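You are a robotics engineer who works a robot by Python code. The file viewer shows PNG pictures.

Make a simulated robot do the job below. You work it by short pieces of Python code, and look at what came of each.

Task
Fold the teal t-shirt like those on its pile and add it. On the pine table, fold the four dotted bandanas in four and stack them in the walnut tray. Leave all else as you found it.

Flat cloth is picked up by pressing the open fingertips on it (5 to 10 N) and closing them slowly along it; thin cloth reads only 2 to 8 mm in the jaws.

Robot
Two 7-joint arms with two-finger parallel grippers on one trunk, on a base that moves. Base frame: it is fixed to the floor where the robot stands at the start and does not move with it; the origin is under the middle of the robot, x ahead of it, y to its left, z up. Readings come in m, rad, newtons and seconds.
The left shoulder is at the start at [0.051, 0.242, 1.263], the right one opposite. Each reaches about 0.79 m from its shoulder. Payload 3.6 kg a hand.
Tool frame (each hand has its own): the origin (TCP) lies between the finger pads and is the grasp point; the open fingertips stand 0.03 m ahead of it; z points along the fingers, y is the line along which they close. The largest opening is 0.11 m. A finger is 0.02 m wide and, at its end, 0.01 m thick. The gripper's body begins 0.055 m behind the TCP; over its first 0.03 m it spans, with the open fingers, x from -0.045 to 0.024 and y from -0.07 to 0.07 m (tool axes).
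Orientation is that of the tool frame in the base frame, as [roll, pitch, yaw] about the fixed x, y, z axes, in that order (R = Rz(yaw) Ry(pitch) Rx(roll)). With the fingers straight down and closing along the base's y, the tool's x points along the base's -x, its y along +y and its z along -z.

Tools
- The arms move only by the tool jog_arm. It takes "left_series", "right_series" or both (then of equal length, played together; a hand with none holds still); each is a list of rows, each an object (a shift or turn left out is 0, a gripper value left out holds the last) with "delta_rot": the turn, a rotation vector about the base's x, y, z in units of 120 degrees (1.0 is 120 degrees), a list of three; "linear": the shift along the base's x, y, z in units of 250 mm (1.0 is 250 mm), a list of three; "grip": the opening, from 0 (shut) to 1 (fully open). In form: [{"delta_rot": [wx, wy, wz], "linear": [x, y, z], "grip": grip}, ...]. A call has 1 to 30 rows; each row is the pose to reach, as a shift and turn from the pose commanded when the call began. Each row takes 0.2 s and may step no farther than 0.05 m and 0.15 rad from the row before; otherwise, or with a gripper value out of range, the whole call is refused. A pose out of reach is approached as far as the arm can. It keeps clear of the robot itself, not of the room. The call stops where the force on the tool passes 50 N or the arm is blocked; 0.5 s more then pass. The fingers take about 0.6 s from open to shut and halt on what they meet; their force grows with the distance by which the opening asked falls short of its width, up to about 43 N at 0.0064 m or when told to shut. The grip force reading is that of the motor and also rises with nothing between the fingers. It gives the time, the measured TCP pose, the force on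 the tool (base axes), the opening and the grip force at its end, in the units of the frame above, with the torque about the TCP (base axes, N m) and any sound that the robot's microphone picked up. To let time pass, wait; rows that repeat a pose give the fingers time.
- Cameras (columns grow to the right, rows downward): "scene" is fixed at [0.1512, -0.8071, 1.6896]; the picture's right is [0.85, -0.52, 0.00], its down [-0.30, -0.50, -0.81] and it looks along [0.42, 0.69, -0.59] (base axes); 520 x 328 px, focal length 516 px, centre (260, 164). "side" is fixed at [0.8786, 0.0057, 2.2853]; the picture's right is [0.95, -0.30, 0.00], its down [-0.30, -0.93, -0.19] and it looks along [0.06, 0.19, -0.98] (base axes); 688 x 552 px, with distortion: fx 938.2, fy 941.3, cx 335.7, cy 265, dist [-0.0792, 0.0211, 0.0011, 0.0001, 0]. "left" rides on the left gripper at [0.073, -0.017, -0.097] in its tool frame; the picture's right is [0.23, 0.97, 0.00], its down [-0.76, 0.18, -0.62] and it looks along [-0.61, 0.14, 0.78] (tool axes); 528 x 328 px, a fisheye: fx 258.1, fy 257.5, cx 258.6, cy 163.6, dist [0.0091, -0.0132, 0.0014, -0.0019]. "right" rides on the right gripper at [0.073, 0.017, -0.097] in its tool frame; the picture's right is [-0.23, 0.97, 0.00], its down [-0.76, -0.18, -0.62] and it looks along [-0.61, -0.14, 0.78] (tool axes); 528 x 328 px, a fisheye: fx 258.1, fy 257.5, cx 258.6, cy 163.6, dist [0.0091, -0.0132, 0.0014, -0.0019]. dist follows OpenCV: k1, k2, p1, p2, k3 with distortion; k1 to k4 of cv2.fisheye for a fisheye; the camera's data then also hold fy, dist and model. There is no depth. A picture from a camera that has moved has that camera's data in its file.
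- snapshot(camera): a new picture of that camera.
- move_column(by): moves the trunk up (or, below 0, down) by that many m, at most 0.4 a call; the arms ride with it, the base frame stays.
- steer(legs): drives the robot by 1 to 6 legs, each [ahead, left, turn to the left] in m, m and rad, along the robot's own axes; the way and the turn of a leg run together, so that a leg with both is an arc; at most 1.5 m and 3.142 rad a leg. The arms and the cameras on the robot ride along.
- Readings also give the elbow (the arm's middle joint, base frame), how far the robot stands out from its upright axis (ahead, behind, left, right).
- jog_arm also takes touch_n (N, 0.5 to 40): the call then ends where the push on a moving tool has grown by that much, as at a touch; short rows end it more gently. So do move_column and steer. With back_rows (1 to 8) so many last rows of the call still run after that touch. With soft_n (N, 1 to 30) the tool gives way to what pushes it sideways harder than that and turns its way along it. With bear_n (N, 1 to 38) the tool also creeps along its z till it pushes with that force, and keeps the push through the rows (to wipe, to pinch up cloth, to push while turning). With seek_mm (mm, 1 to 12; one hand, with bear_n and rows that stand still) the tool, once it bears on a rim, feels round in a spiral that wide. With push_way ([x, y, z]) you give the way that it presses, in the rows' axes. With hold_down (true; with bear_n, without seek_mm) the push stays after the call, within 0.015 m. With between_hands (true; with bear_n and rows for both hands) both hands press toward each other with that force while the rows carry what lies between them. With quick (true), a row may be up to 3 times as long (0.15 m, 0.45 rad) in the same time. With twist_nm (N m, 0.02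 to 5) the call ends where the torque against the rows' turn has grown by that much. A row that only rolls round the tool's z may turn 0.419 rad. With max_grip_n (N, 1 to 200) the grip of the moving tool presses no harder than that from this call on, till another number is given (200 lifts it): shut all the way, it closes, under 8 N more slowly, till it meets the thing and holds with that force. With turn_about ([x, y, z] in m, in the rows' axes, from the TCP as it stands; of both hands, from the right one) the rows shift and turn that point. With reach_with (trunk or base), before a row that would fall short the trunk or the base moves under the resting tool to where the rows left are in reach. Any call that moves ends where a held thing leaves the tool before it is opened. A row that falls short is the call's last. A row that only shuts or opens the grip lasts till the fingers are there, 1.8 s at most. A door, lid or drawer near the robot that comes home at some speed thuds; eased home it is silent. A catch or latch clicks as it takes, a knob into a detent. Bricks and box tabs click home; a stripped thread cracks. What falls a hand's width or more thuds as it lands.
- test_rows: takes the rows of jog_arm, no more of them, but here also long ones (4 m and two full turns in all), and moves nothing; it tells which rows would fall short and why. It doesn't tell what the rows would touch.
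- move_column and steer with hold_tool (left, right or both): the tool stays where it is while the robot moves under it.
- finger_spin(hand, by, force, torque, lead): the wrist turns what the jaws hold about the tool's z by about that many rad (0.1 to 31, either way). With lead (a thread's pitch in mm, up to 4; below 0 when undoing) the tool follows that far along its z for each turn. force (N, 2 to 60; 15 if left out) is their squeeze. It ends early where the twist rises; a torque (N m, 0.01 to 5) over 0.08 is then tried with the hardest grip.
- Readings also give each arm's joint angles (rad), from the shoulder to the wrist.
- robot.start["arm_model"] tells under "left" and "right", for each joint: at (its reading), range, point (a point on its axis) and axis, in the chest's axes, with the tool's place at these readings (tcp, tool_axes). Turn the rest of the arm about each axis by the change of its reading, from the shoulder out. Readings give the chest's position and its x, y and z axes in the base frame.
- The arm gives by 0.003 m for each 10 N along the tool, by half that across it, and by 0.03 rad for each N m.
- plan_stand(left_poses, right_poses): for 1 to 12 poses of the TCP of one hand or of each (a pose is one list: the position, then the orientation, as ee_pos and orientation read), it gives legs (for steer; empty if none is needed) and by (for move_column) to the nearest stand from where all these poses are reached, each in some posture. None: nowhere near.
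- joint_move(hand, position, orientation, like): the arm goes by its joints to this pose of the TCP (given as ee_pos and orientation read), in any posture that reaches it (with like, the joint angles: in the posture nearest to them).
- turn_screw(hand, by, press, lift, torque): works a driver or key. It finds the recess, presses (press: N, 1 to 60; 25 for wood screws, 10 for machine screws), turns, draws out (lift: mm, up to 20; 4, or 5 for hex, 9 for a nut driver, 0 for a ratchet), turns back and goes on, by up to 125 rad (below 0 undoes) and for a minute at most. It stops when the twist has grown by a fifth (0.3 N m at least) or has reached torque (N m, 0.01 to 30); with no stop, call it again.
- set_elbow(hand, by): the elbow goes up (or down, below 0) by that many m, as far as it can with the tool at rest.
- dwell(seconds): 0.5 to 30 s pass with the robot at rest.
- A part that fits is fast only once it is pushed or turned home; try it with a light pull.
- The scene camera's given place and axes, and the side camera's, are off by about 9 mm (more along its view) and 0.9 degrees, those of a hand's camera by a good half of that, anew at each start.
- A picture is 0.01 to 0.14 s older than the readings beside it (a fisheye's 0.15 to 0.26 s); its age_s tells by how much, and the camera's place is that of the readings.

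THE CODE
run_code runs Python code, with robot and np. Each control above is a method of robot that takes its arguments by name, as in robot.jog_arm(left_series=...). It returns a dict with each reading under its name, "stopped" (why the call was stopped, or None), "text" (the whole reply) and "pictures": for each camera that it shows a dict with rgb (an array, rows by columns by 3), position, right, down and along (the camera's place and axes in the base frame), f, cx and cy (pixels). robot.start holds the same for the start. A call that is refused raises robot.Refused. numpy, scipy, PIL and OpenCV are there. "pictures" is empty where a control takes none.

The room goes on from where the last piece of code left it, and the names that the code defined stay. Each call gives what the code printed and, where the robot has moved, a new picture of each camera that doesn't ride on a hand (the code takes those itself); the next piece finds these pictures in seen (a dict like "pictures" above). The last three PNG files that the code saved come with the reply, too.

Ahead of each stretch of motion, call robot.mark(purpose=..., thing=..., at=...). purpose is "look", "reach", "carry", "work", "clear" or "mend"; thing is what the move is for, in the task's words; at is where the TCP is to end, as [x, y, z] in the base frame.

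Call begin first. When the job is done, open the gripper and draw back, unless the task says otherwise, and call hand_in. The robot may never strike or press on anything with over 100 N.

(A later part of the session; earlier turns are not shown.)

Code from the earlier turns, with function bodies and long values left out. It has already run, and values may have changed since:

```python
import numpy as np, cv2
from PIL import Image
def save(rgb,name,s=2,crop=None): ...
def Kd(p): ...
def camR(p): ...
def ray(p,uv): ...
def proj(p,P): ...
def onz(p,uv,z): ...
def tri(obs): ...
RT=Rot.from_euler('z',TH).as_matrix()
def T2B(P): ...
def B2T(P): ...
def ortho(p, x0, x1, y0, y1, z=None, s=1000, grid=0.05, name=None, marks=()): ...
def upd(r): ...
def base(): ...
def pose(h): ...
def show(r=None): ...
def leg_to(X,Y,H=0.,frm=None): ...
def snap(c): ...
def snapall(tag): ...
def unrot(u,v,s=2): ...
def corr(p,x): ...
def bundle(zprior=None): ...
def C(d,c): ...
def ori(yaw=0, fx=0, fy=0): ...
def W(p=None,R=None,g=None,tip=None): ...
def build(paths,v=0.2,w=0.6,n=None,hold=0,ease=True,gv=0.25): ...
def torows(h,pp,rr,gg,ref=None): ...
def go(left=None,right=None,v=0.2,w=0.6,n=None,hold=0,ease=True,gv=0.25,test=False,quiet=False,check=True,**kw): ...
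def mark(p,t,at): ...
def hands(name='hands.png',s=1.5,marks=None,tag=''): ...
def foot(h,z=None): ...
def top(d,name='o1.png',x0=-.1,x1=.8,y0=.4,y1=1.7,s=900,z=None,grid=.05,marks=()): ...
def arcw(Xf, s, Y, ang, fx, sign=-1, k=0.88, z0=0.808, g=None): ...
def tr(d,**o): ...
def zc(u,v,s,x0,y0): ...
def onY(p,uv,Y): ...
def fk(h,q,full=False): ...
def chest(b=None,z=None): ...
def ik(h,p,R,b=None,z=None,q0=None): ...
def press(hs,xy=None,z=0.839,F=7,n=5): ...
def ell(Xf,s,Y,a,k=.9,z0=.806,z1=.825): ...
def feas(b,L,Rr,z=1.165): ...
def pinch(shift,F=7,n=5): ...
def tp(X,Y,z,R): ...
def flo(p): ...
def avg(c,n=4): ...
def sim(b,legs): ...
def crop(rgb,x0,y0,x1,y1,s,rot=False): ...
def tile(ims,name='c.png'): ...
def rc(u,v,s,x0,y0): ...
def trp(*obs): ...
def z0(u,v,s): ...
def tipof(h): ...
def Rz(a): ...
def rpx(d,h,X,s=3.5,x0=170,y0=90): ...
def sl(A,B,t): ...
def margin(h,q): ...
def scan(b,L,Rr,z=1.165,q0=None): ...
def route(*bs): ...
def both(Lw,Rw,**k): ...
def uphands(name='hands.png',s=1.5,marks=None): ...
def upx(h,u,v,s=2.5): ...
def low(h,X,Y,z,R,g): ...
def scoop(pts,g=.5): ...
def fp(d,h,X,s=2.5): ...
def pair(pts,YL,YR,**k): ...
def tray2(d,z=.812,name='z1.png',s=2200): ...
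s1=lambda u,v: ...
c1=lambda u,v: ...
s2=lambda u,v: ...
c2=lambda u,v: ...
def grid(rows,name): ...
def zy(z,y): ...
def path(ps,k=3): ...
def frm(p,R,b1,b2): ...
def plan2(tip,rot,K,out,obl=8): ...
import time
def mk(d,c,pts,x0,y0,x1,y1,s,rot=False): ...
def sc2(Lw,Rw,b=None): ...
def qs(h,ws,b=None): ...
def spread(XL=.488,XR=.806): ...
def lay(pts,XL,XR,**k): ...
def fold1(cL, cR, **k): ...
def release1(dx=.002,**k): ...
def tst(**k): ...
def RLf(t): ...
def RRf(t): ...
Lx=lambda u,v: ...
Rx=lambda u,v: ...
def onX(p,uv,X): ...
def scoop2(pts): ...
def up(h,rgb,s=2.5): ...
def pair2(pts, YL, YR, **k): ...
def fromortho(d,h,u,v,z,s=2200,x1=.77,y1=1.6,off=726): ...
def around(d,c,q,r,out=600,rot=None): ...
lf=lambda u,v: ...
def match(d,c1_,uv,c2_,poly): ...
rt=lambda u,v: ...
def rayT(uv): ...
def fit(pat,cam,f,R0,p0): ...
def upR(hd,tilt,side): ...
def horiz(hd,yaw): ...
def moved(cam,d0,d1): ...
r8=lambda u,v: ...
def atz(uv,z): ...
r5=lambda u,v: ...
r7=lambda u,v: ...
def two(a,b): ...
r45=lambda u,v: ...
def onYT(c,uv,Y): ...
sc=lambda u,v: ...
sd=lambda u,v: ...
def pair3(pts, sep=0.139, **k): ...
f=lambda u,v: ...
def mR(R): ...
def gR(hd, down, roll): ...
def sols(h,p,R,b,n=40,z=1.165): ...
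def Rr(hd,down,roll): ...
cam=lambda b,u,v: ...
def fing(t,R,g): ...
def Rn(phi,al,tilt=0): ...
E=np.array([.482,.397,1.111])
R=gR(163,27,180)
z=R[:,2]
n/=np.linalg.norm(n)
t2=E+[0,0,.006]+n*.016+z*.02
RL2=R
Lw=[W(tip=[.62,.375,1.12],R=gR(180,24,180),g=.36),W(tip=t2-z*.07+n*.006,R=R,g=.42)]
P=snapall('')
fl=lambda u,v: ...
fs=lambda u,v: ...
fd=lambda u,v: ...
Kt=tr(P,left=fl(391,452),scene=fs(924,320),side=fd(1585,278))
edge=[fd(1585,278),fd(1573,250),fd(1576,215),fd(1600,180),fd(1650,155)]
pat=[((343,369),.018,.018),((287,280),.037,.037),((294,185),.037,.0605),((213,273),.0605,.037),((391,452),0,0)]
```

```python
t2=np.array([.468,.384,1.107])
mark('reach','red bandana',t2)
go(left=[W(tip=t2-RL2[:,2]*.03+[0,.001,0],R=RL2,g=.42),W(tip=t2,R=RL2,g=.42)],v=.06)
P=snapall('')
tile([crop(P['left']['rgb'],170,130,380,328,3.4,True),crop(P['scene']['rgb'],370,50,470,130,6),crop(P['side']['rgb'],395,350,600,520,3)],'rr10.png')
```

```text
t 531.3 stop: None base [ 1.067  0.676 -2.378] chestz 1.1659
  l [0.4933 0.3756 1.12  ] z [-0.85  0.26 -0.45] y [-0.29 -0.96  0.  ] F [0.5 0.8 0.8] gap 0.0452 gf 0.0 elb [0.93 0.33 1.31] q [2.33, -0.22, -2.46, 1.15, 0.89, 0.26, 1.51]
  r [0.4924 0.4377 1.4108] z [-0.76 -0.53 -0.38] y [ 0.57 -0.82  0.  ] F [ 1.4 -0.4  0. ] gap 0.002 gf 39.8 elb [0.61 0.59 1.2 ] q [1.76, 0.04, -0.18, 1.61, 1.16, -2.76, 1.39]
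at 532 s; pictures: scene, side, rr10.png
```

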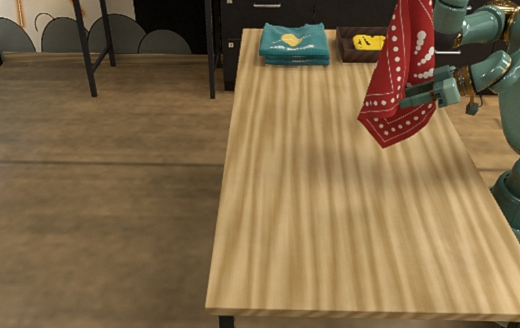

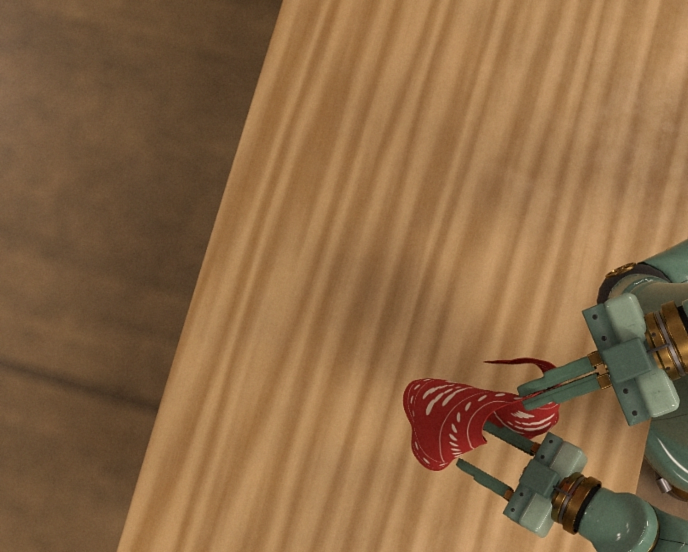

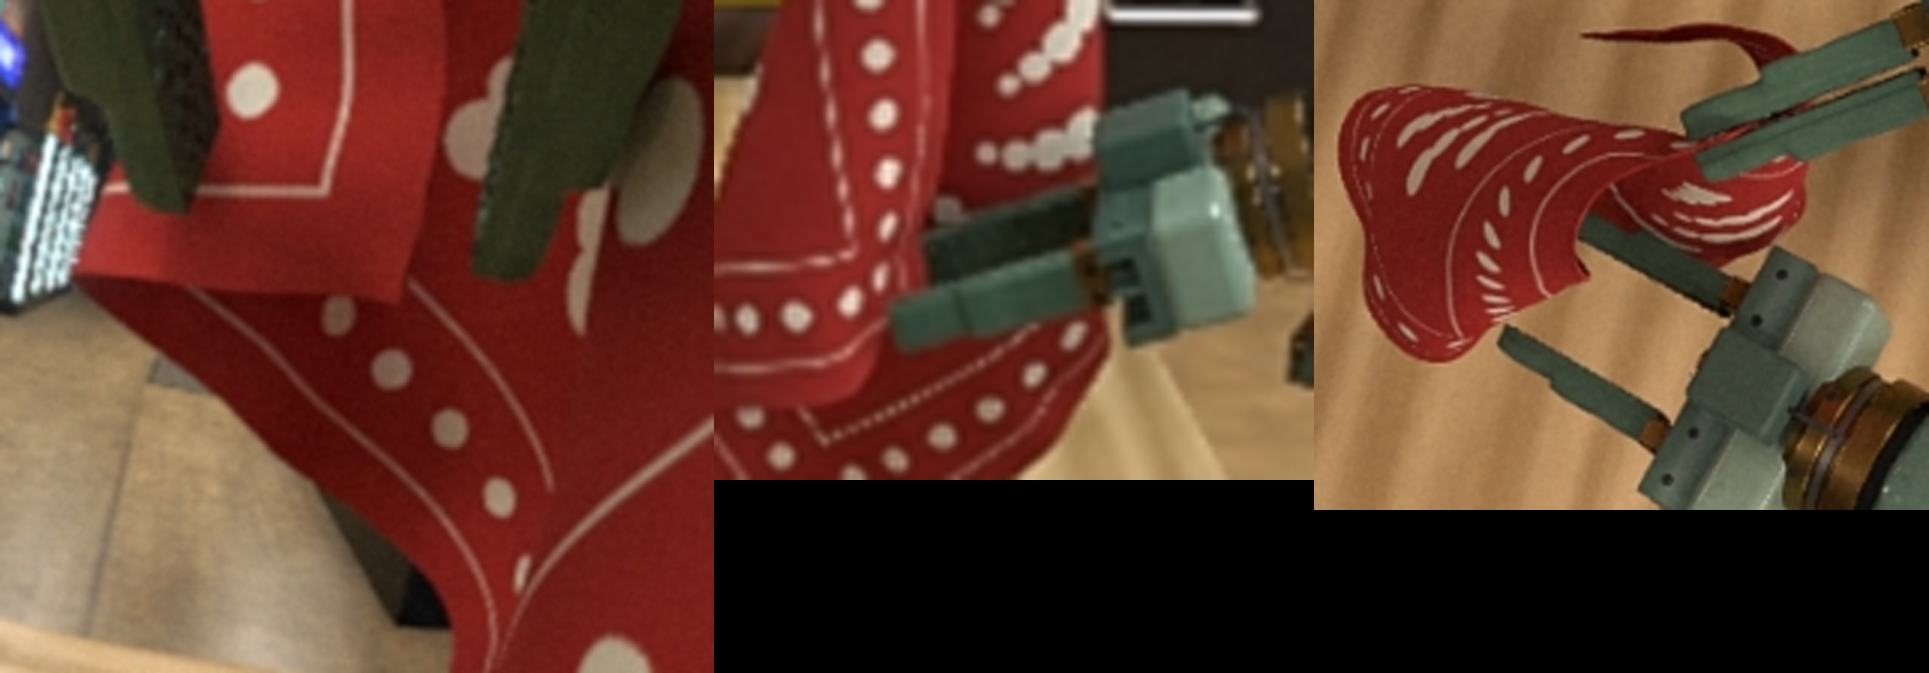

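```python
z=RL2[:,2]; n=np.array([-z[1],z[0],0]); n/=np.linalg.norm(n)
go(left=[W(tip=t2+n*.014+z*.002+[0,0,-.002],R=RL2,g=0)],v=.03,gv=.1,hold=2)
P=snapall('')
tile([crop(P['left']['rgb'],170,130,380,328,3.4,True),crop(P['scene']['rgb'],370,50,470,130,6),crop(P['side']['rgb'],395,350,600,520,3)],'rr11.png')
print(tipof('left'),tipof('right'),np.linalg.norm(tipof('left')-tipof('right')))
```

```text
t 533.4 stop: None base [ 1.067  0.676 -2.378] chestz 1.1654
  l [0.4872 0.3636 1.1178] z [-0.85  0.26 -0.46] y [-0.29 -0.96 -0.  ] F [0.3 0.4 0.5] gap 0.0017 gf 43.1 elb [0.92 0.32 1.3 ] q [2.28, -0.21, -2.44, 1.08, 0.66, 0.29, 1.68]
  r [0.4922 0.4377 1.4108] z [-0.76 -0.53 -0.38] y [ 0.57 -0.82  0.  ] F [ 1.2 -0.6  0. ] gap 0.002 gf 39.8 elb [0.61 0.58 1.2 ] q [1.76, 0.04, -0.18, 1.61, 1.16, -2.76, 1.39]
[0.46173385 0.37137426 1.10405862] [0.46941044 0.42181321 1.3995111 ] 0.2998252581286543
at 534 s; pictures: scene, side, rr11.png
```

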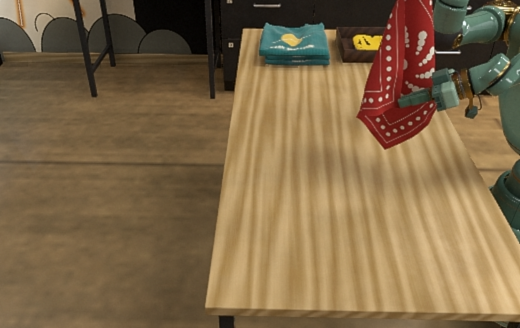

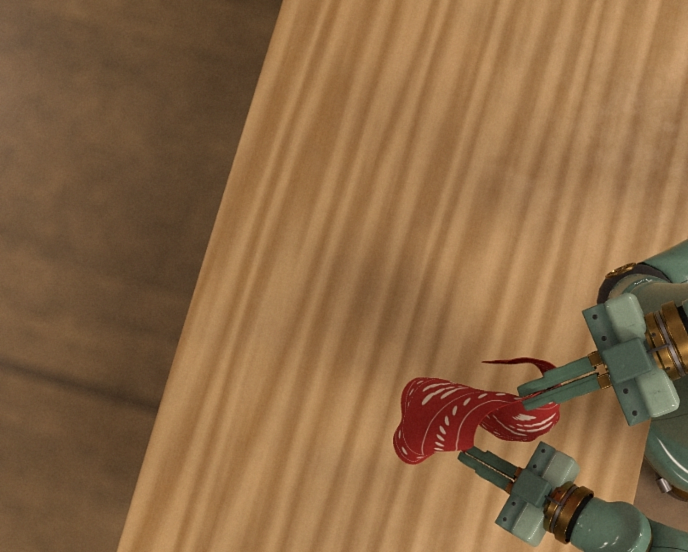

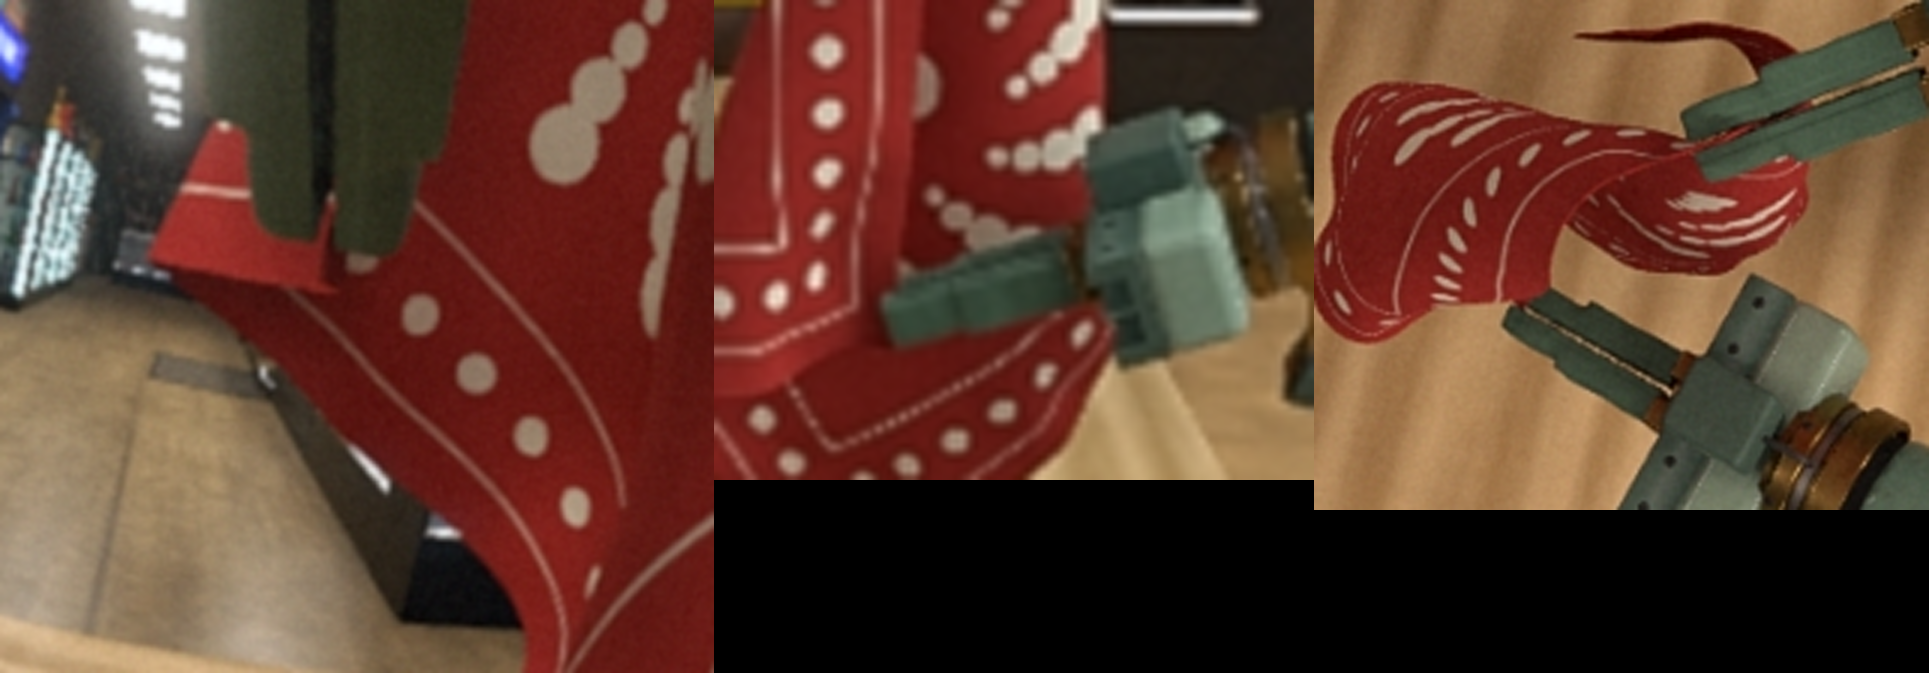

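```python
p,R=pose('left'); tl=tipof('left')
def intool(X): return (R.T@(X-tl)).round(4)
c=C(P,'left'); o=intool(B2T(c['position']))
for uv in[(332,200),(300,240),(335,293)]:
    v=R.T@(RT.T@ray(c,fl(*uv))[0]); print(uv,(o+v*(.01-o[0])/v[0]).round(4),(o+v*(0-o[1])/v[1]).round(4))
print(intool(tr(P,scene=fs(855,303),side=fd(1500,302))))
Image.fromarray(np.hstack([crop(P['left']['rgb'],220,140,320,240,7,True),crop(P['side']['rgb'],435,425,485,475,14),crop(P['scene']['rgb'],380,80,430,130,14)])).save('rr12.png')
```

```text
(332, 200) [ 0.01   -0.0013 -0.0133] [ 0.0047  0.     -0.0047]
(300, 240) [0.01   0.0041 0.0007] [ 0.0226  0.     -0.0222]
(335, 293) [ 0.01   -0.0017  0.0173] [0.0029 0.     0.0319]
[0.454 0.369 1.111] [array([1.8, 0. ]), array([-3.1, -1.6])]
[-0.009   0.004   0.0027]
at 534 s; pictures: none, as the robot has not moved
```

```python
tile([crop(P['left']['rgb'],220,140,320,240,6,True),crop(P['side']['rgb'],435,425,485,475,12),crop(P['scene']['rgb'],380,80,430,130,12)],'rq13.png')
```

```text
at 534 s; pictures: rq13.png
```

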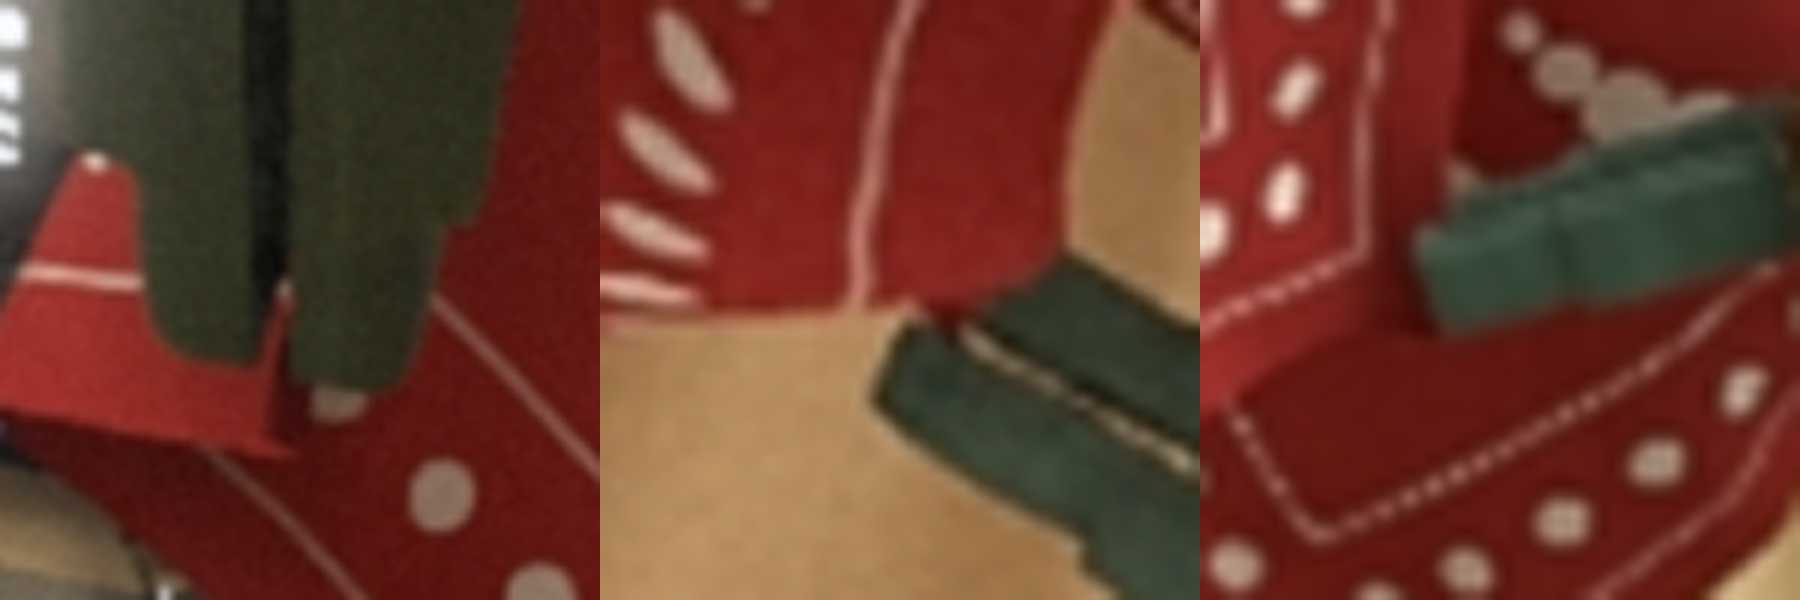

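```python
mark('carry','red bandana',[.75,1.15,1.10])
upd(robot.steer(legs=route((1.064,.55,135)))); show()
print(tipof('left'),tipof('right'))
dY=base()[1]-.366
def ang(R):
    z=R[:,2]; hd=np.degrees(np.arctan2(z[1],z[0]))%360; dn=-np.degrees(np.arcsin(z[2])); B=gR(hd,dn,0)
    return round(hd),round(dn),round(np.degrees(np.arctan2(R[:,0]@B[:,1],R[:,0]@B[:,0])))
print(ang(pose('left')[1]),ang(pose('right')[1]),ang(ori(0,-20,42)),ang(Rn(125,45)))
P=hands('h18.png')
```

```text
leg dist 0.60 edge dist 0.28
t 538.1 stop: None base [1.064 0.553 2.377] chestz 1.1652
  l [0.7283 1.1181 1.1177] z [ 0.23  0.86 -0.46] y [-0.97  0.26 -0.  ] F [ 0.5 -0.8  0.5] gap 0.0017 gf 43.3 elb [0.7  0.68 1.3 ] q [2.28, -0.21, -2.44, 1.08, 0.66, 0.29, 1.68]
  r [0.8026 1.116  1.4106] z [-0.55  0.74 -0.38] y [-0.8 -0.6  0. ] F [-0.4 -1.   0.3] gap 0.002 gf 39.6 elb [0.95 1.   1.2 ] q [1.76, 0.04, -0.18, 1.61, 1.15, -2.76, 1.4]
[0.73518563 1.14385233 1.10393203] [0.78598552 1.13831306 1.39931126]
(75, 27, 180) (127, 22, -180) (115, 43, -65) (219, 24, 64)
at 539 s; pictures: scene, side, h18.png
```

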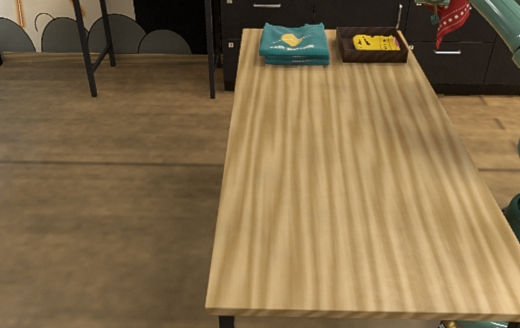

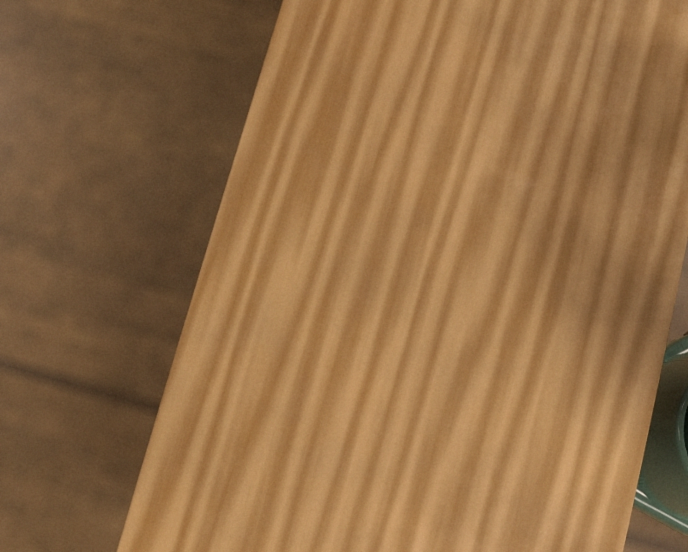

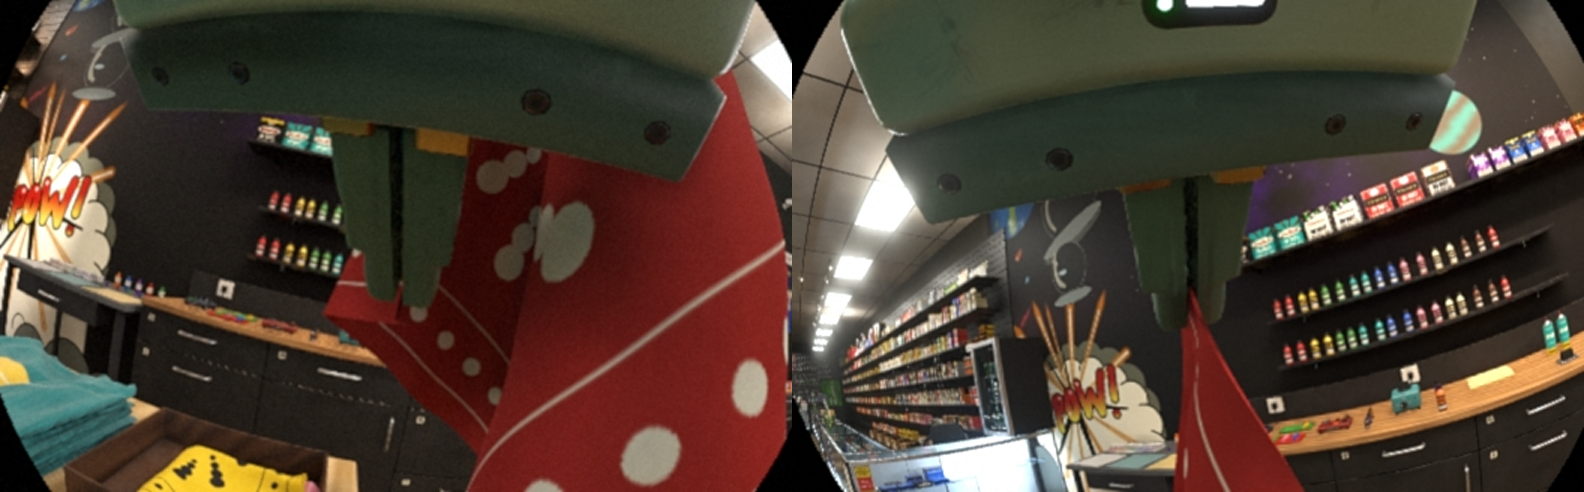

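```python
def Rl(phi,al):
    p,a=np.radians([phi,al]); e1=np.array([0,np.sin(p),-np.cos(p)]); X=np.array([1.,0,0])
    z=np.cos(a)*e1-np.sin(a)*X; x=-np.cos(a)*X-np.sin(a)*e1; return np.c_[x,np.cross(z,x),z]
print(ang(Rl(42,22)))
def hp(m,th,h): 
    d=np.array([np.cos(np.radians(th)),0,np.sin(np.radians(th))])*h; return np.array(m)-d,np.array(m)+d
M_=[((.725,1.05,1.25),58,.14),((.68,.94,1.225),30,.14),((.655,.845,1.195),8,.143),((.651,.802,1.172),-2,.146)]
RLs=[gR(90,34,-140),gR(105,40,-100),gR(114,42,-75),Rl(42,22)]; RRs=[gR(150,28,145),gR(175,36,110),gR(194,41,82),gR(202,42,70)]
Lw=[W(tip=hp(*m)[0],R=r) for m,r in zip(M_,RLs)]; Rw=[W(tip=hp(*m)[1],R=r) for m,r in zip(M_,RRs)]
print(tst(left=Lw,right=Rw)); qs('left',Lw); qs('right',Rw)
RRq=gR(202,42,70)
Rx=[W(tip=[.797,.95,1.03],R=RRq),W(tip=[.797,1.055,.93],R=RRq),W(tip=[.8,.95,.87],R=RRq),W(tip=[.8,.885,.82],R=gR(200,30,78))]
qs('right',Rw+Rx)
```

```text
(121, 44, -67)
every row is in reach
left [ 2.56 -0.03 -2.56  1.47  0.44  0.14  1.44] 0.0 0.01
left [ 2.71  0.28 -2.56  1.69 -1.05  0.31  2.11] 0.0 0.01
left [ 2.85  0.56 -2.56  1.86 -1.39  0.56  1.82] 0.0 0.01
left [ 2.92  0.66 -2.56  1.96 -1.57  0.72  1.82] 0.0 0.01
right [ 1.81  0.37 -0.4   1.83  2.12 -2.84  1.23] 0.0 0.02
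right [ 1.67  0.32 -0.35  2.06  2.52 -2.85  0.7 ] 0.0 0.01
right [ 1.46  0.15 -0.37  2.25  2.6  -2.85  0.18] 0.0 0.01
right [ 1.3   0.05 -0.42  2.35  2.55 -2.85 -0.1 ] 0.0 0.01
right [ 1.81  0.37 -0.4   1.83  2.12 -2.84  1.23] 0.0 0.02
right [ 1.67  0.32 -0.35  2.06  2.52 -2.85  0.7 ] 0.0 0.01
right [ 1.46  0.15 -0.37  2.25  2.6  -2.85  0.18] 0.0 0.01
right [ 1.3   0.05 -0.42  2.35  2.55 -2.85 -0.1 ] 0.0 0.01
right [ 0.75  0.09 -0.02  2.2   2.29 -2.85 -0.97] 0.0 0.01
right [ 0.7  -0.07  0.34  1.82  1.97 -2.85 -1.65] 0.0 0.01
right [ 0.4  -0.39  0.32  2.09  1.61 -2.73 -1.94] 0.0 0.01
right [ 0.05 -0.39  0.22  2.11  1.38 -2.06 -2.37] 0.0 0.01
at 542 s; pictures: scene, side
```

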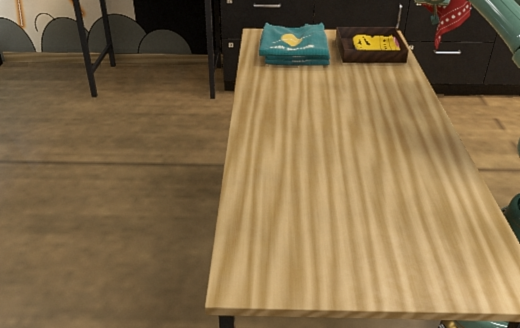

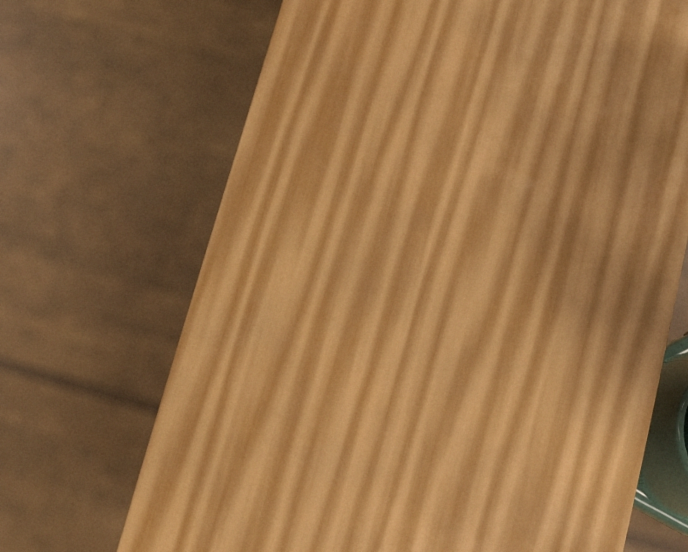

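```python
mark('work','red bandana',Lw[-1]['tip'])
upd(robot.set_elbow(hand='left',by=-.17)); show()
t=tst(left=Lw,right=Rw); print(t); qs('left',Lw)
```

```text
t 544.5 stop: None base [1.064 0.553 2.377] chestz 1.1655
  l [0.7289 1.1182 1.1174] z [ 0.22  0.86 -0.46] y [-0.97  0.25 -0.  ] F [ 0.9 -0.4  0.5] gap 0.0017 gf 43.0 elb [0.65 0.67 1.23] q [2.0, -0.02, -1.87, 1.09, -1.24, 0.39, 2.99]
  r [0.803  1.1163 1.4107] z [-0.55  0.74 -0.38] y [-0.8 -0.6  0. ] F [-0.3 -1.   0. ] gap 0.002 gf 39.8 elb [0.95 1.   1.2 ] q [1.76, 0.04, -0.18, 1.61, 1.15, -2.76, 1.4]
every row is in reach
left [ 2.32  0.21 -2.13  1.47 -1.51  0.4   2.9 ] 0.0 0.1
left [ 2.55  0.46 -2.27  1.69 -1.55  0.58  2.29] 0.0 0.29
left [ 2.75  0.66 -2.4   1.86 -1.58  0.71  1.85] 0.0 0.17
left [ 2.87  0.71 -2.48  1.96 -1.64  0.79  1.82] 0.0 0.08
at 545 s; pictures: scene, side
```

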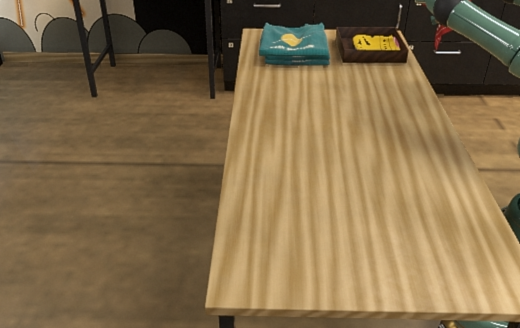

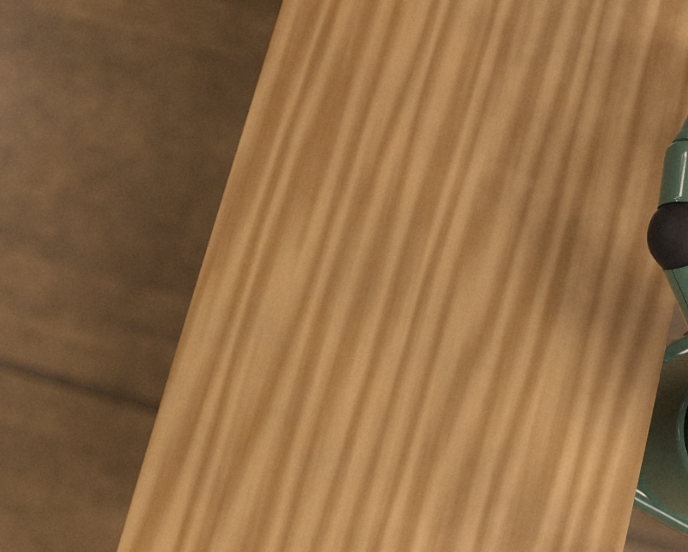

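```python
RLq=Rl(42,22)
Lx=[W(tip=[.502,.82,1.125],R=RLq),W(tip=[.502,.95,1.04],R=RLq),W(tip=[.502,1.06,.94],R=Rl(42,26)),W(tip=[.502,.95,.87],R=RLq),W(tip=[.502,.88,.82],R=Rl(50,22)),W(tip=[.51,.84,.88],R=Rl(50,22))]
Rx=[W(tip=[.80,.81,1.115],R=RRq),W(tip=[.80,.94,1.03],R=RRq),W(tip=[.80,1.05,.93],R=RRq),W(tip=[.8,.95,.87],R=RRq),W(tip=[.803,.885,.82],R=gR(200,30,78)),W(tip=[.86,.91,.85],R=gR(200,30,78))]
go(left=Lw+Lx,right=Rw+Rx,test=True)
qs('left',Lw+Lx)
```

```text
42 rows: left hand would fall short: row 28, 29, 30 (row 28: joint 5 at its end (1 is at the shoulder); short by 0.042 m and 0.07 rad; another posture of the arm reaches the last pose; with reach_with the robot looks for a place from which the rows are in reach)
left [ 2.32  0.21 -2.13  1.47 -1.51  0.4   2.9 ] 0.0 0.1
left [ 2.55  0.46 -2.27  1.69 -1.55  0.58  2.29] 0.0 0.29
left [ 2.75  0.66 -2.4   1.86 -1.58  0.71  1.85] 0.0 0.17
left [ 2.87  0.71 -2.48  1.96 -1.64  0.79  1.82] 0.0 0.08
left [ 2.75  0.67 -2.51  1.98 -1.84  0.69  2.05] 0.0 0.06
left [ 2.35  0.32 -2.39  1.59 -1.99  0.61  2.29] 0.0 0.17
left [ 1.94 -0.03 -2.37  0.97 -1.96  0.6   2.22] 0.0 0.19
left [ 1.91  0.33 -2.33  1.49 -2.63  0.64  2.67] 0.0 0.23
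left [ 1.02  0.71 -1.21  1.64 -2.85  0.82  1.82] 0.007 0.01
left [ 1.17  0.9  -1.32  1.92 -2.85  0.95  1.94] 0.005 0.01
at 545 s; pictures: scene, side
```

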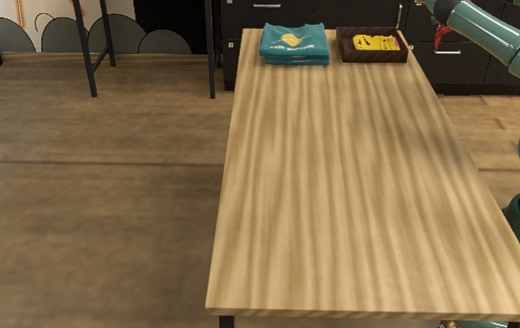

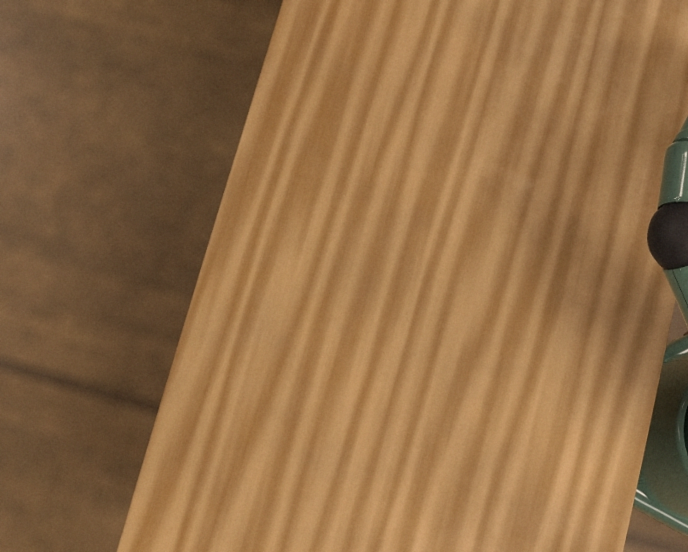

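```python
for ph,al in((42,12),(42,4),(36,10),(48,0)):
    Lx=[W(tip=[.502,.82,1.125],R=RLq),W(tip=[.502,.95,1.04],R=RLq),W(tip=[.502,1.06,.94],R=Rl(42,24)),W(tip=[.502,.95,.87],R=Rl(40,(al+22)/2)),W(tip=[.502,.88,.82],R=Rl(ph,al)),W(tip=[.505,.85,.85],R=Rl(ph,al)),W(tip=[.52,.85,.95],R=Rl(25,al))]
    print(ph,al,tst(left=Lw+Lx,right=Rw+Rx+[W(tip=[.87,.95,.89],R=gR(195,35,85))]))
```

```text
42 12 every row is in reach
42 4 every row is in reach
36 10 every row is in reach
48 0 every row is in reach
at 545 s; pictures: scene, side
```

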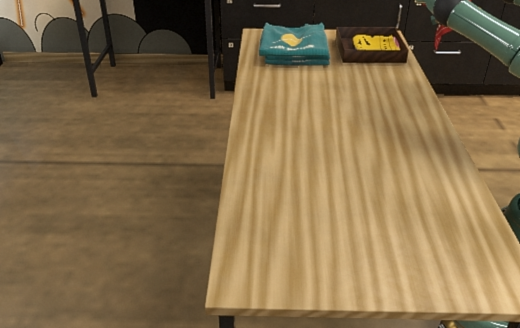

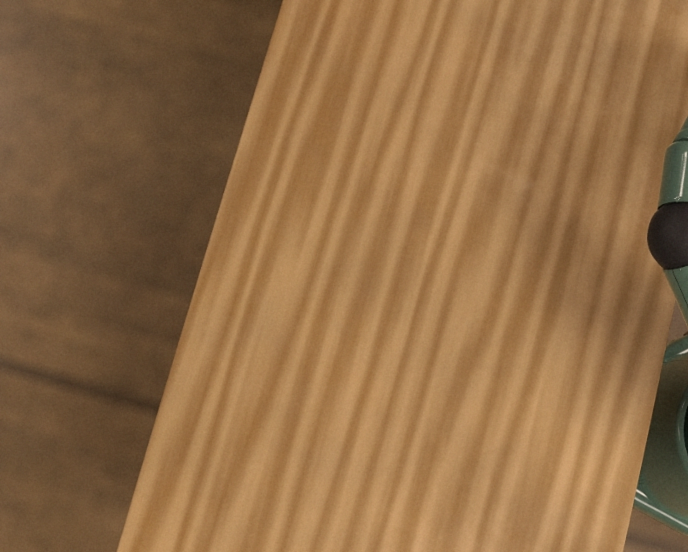

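```python
mark('work','red bandana',Lw[-1]['tip'])
both(Lw,Rw,v=.15,w=.55)
print(tipof('left'),tipof('right'),np.linalg.norm(tipof('left')-tipof('right')))
P=hands('h19.png')
Image.fromarray(crop(P['scene']['rgb'],330,0,520,150,5)).save('sc11.png')
```

```text
t 552.5 stop: None base [1.064 0.553 2.377] chestz 1.1652
  l [0.5159 0.7835 1.1985] z [-0.37  0.62 -0.69] y [0.   0.75 0.67] F [ 0.7 -0.6  0.4] gap 0.0017 gf 42.8 elb [0.57 0.38 1.32] q [2.6, 0.89, -2.08, 1.97, -1.92, 1.13, 1.73]
  r [0.8174 0.8103 1.1872] z [-0.69 -0.28 -0.67] y [ 0.46  0.55 -0.7 ] F [-0.2 -0.1  0.7] gap 0.002 gf 39.5 elb [1.05 1.07 1.13] q [1.57, 0.44, -0.74, 2.36, 2.07, -1.91, -0.65]
[0.5046743  0.80208264 1.17775118] [0.79679594 0.80195934 1.16708636] 0.29231627727284165
at 554 s; pictures: scene, side, h19.png, sc11.png
```

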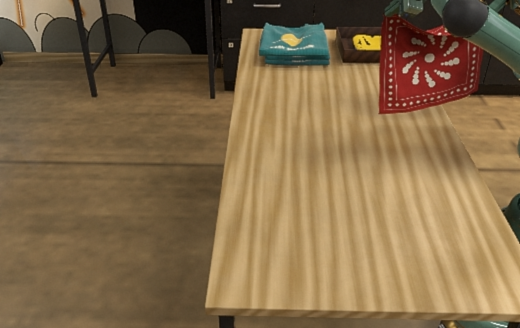

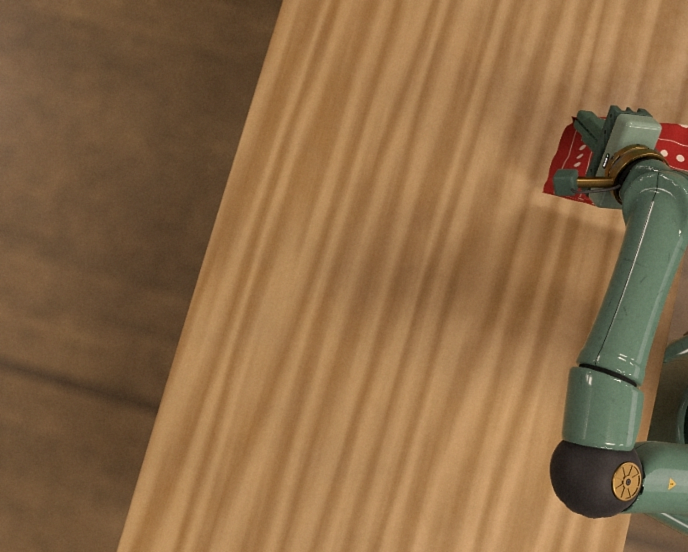

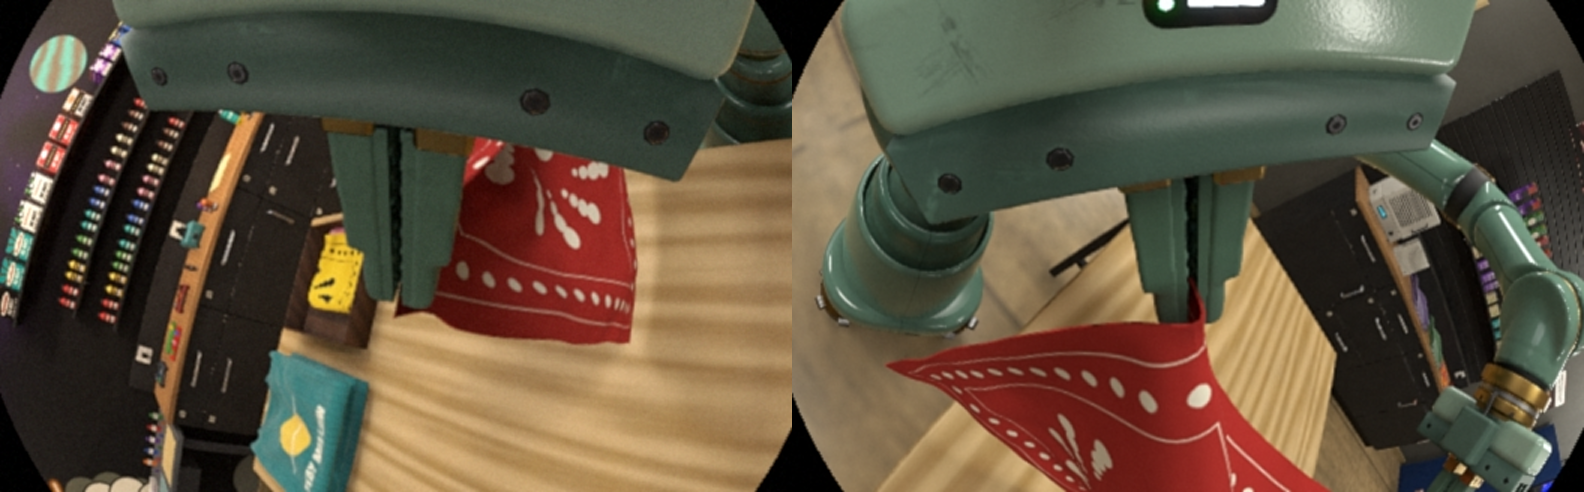

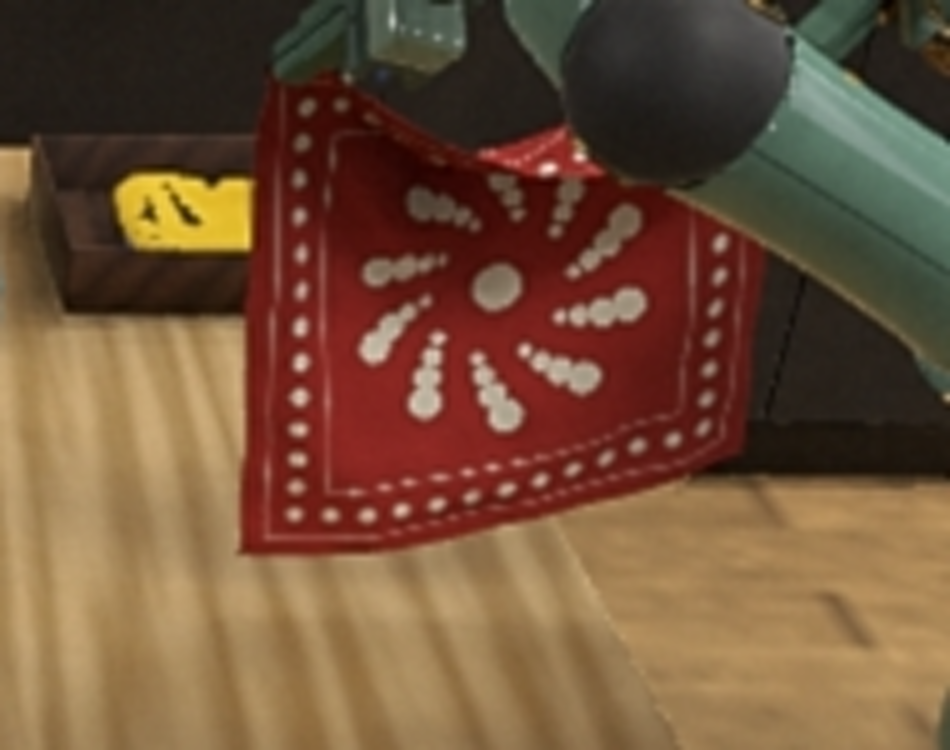

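```python
time.sleep(2.5)
P=snapall('')
tile([crop(P['left']['rgb'],250,80,450,250,3.5,True),crop(P['right']['rgb'],40,170,360,328,2.5,True)],'s1.png')
tile([crop(P['scene']['rgb'],360,0,510,130,6),crop(P['side']['rgb'],520,90,688,220,5)],'s2.png')
```

```text
at 555 s; pictures: s1.png, s2.png
```

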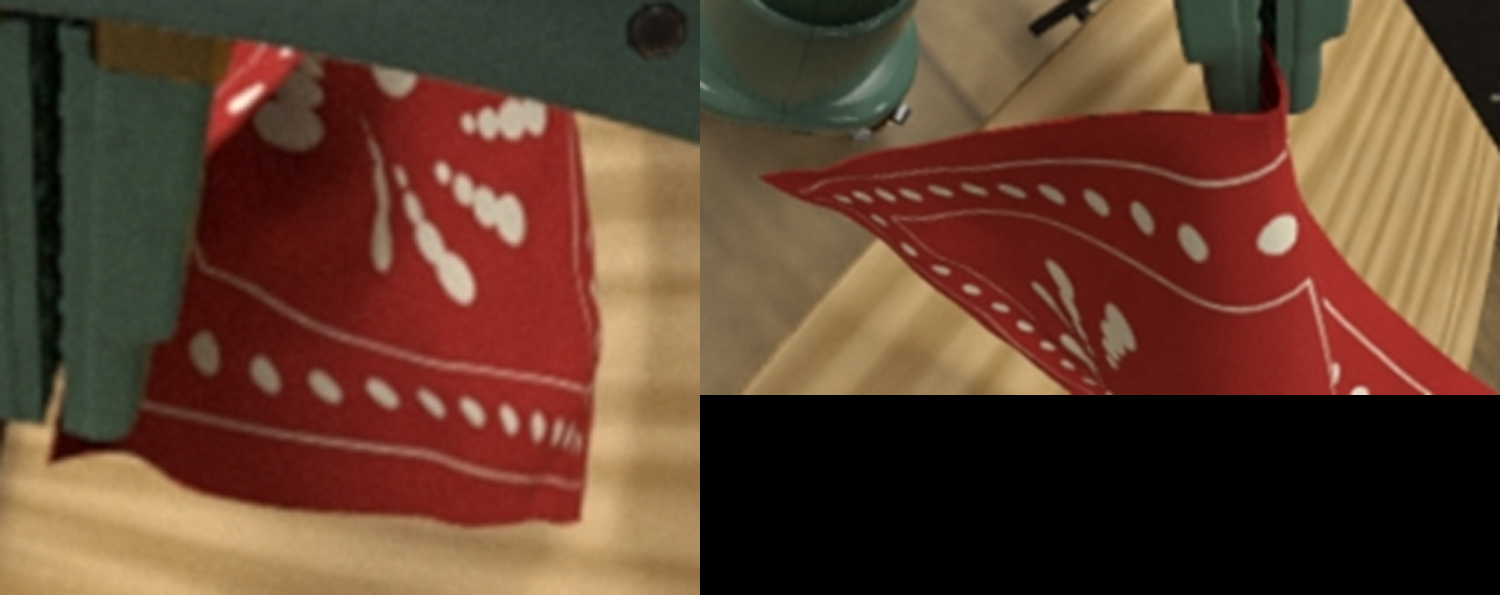

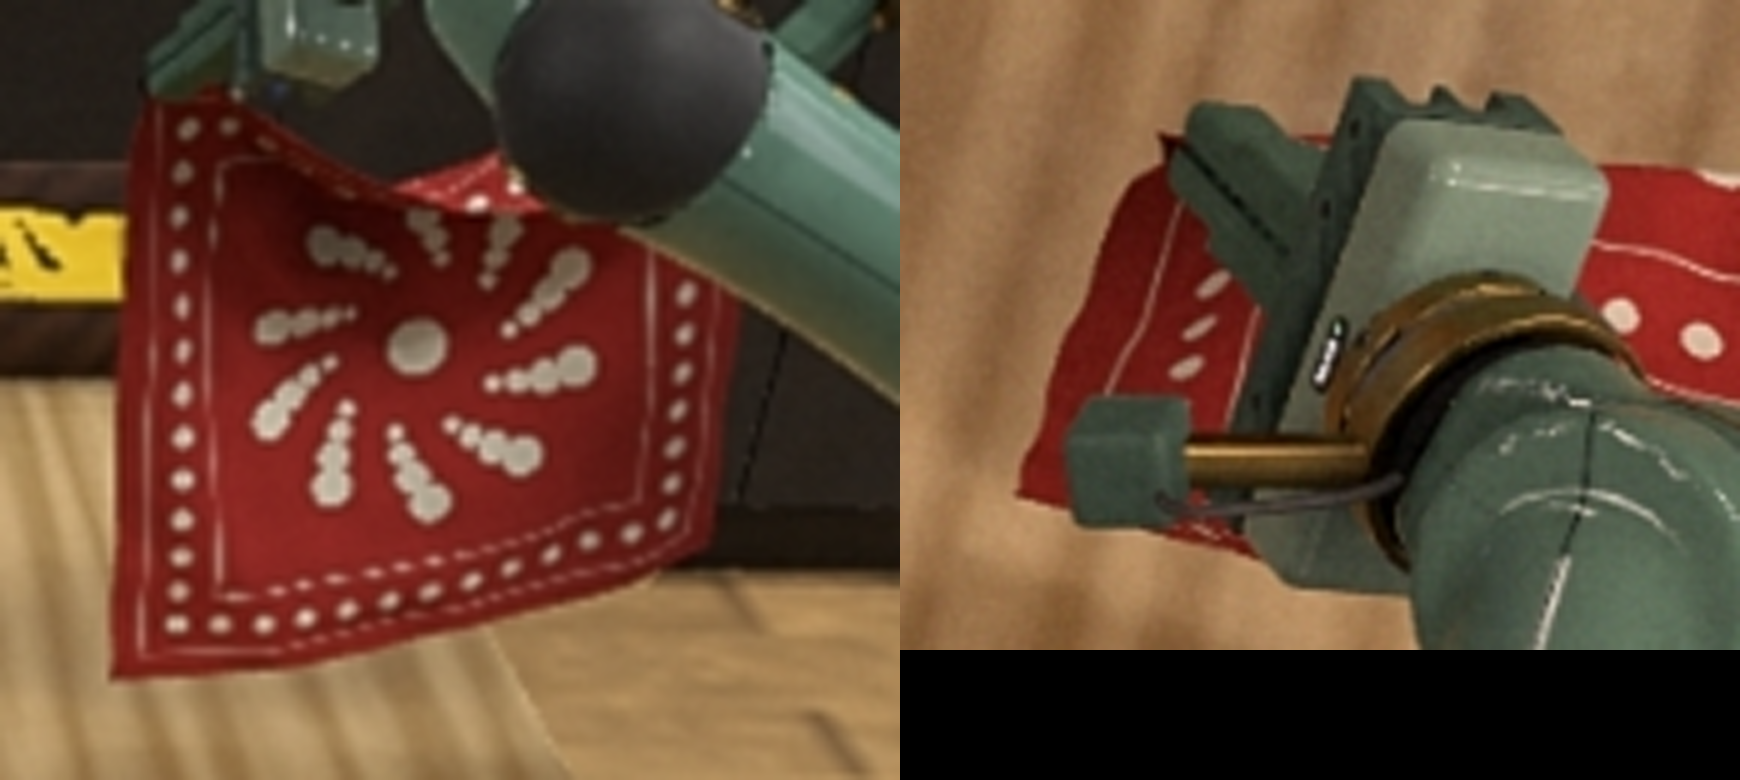

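```python
fl=lambda u,v: np.array(rc(u,v,3.5,250,80)); fr=lambda u,v: np.array(rc(u-700,v,2.5,40,170)); fs=lambda u,v: np.array(zc(u,v,6,360,0)); fd=lambda u,v: np.array(zc(u-900,v,5,520,90))
tr(P,left=fl(580,520),scene=fs(111,681),side=fd(1016,496))
tr(P,right=fr(758,177),scene=fs(711,543))
tr(P,right=fr(893,216),scene=fs(642,503))
tr(P,left=fl(288,122),scene=fs(416,347))
print(tr(P,left=fl(48,464),side=fd(1158,132)))
```

```text
[0.529 0.817 0.827] [array([0.6, 1. ]), array([-0.3, -0.1]), array([-0.5,  0.8])]
[0.865 0.86  0.897] [array([0.9, 2.5]), array([-1. , -0.1])]
[0.806 0.826 0.939] [array([1.1, 2.7]), array([-1.1, -0.3])]
[0.691 0.92  0.982] [array([1. , 6.4]), array([-3. ,  1.5])]
[0.492 0.805 1.177] [array([-0.2,  3.5]), array([-1.6, -0.2])]
[0.49151217 0.80538768 1.17687382]
at 555 s; pictures: none, as the robot has not moved
```

```python
RRq=gR(198,41,100)
Lw=[W(tip=[.492,.80,1.178],R=RLq)]; Rw=[W(tip=[.795,.80,1.138],R=RRq)]
print(tst(left=Lw,right=Rw))
mark('work','red bandana',[.795,.80,1.138])
both(Lw,Rw,v=.04,w=.35)
time.sleep(2)
P=snapall('')
tile([crop(P['left']['rgb'],250,80,450,250,3.5,True),crop(P['right']['rgb'],40,170,360,328,2.5,True)],'s3.png')
tile([crop(P['scene']['rgb'],360,0,510,130,6),crop(P['side']['rgb'],520,90,688,220,5)],'s4.png')
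```

```text
every row is in reach
t 557.4 stop: None base [1.064 0.553 2.377] chestz 1.1655
  l [0.503  0.7815 1.198 ] z [-0.37  0.62 -0.69] y [0.   0.75 0.67] F [ 0.7 -0.4  0. ] gap 0.0017 gf 43.2 elb [0.57 0.37 1.31] q [2.59, 0.9, -2.08, 1.94, -1.91, 1.13, 1.69]
  r [0.8161 0.8072 1.1575] z [-0.72 -0.23 -0.65] y [ 0.67  0.04 -0.74] F [ 0.1 -0.5  0.6] gap 0.002 gf 39.7 elb [1.06 1.07 1.13] q [1.55, 0.49, -0.85, 2.44, 1.9, -1.82, -0.07]
at 558 s; pictures: scene, side, s3.png, s4.png
```

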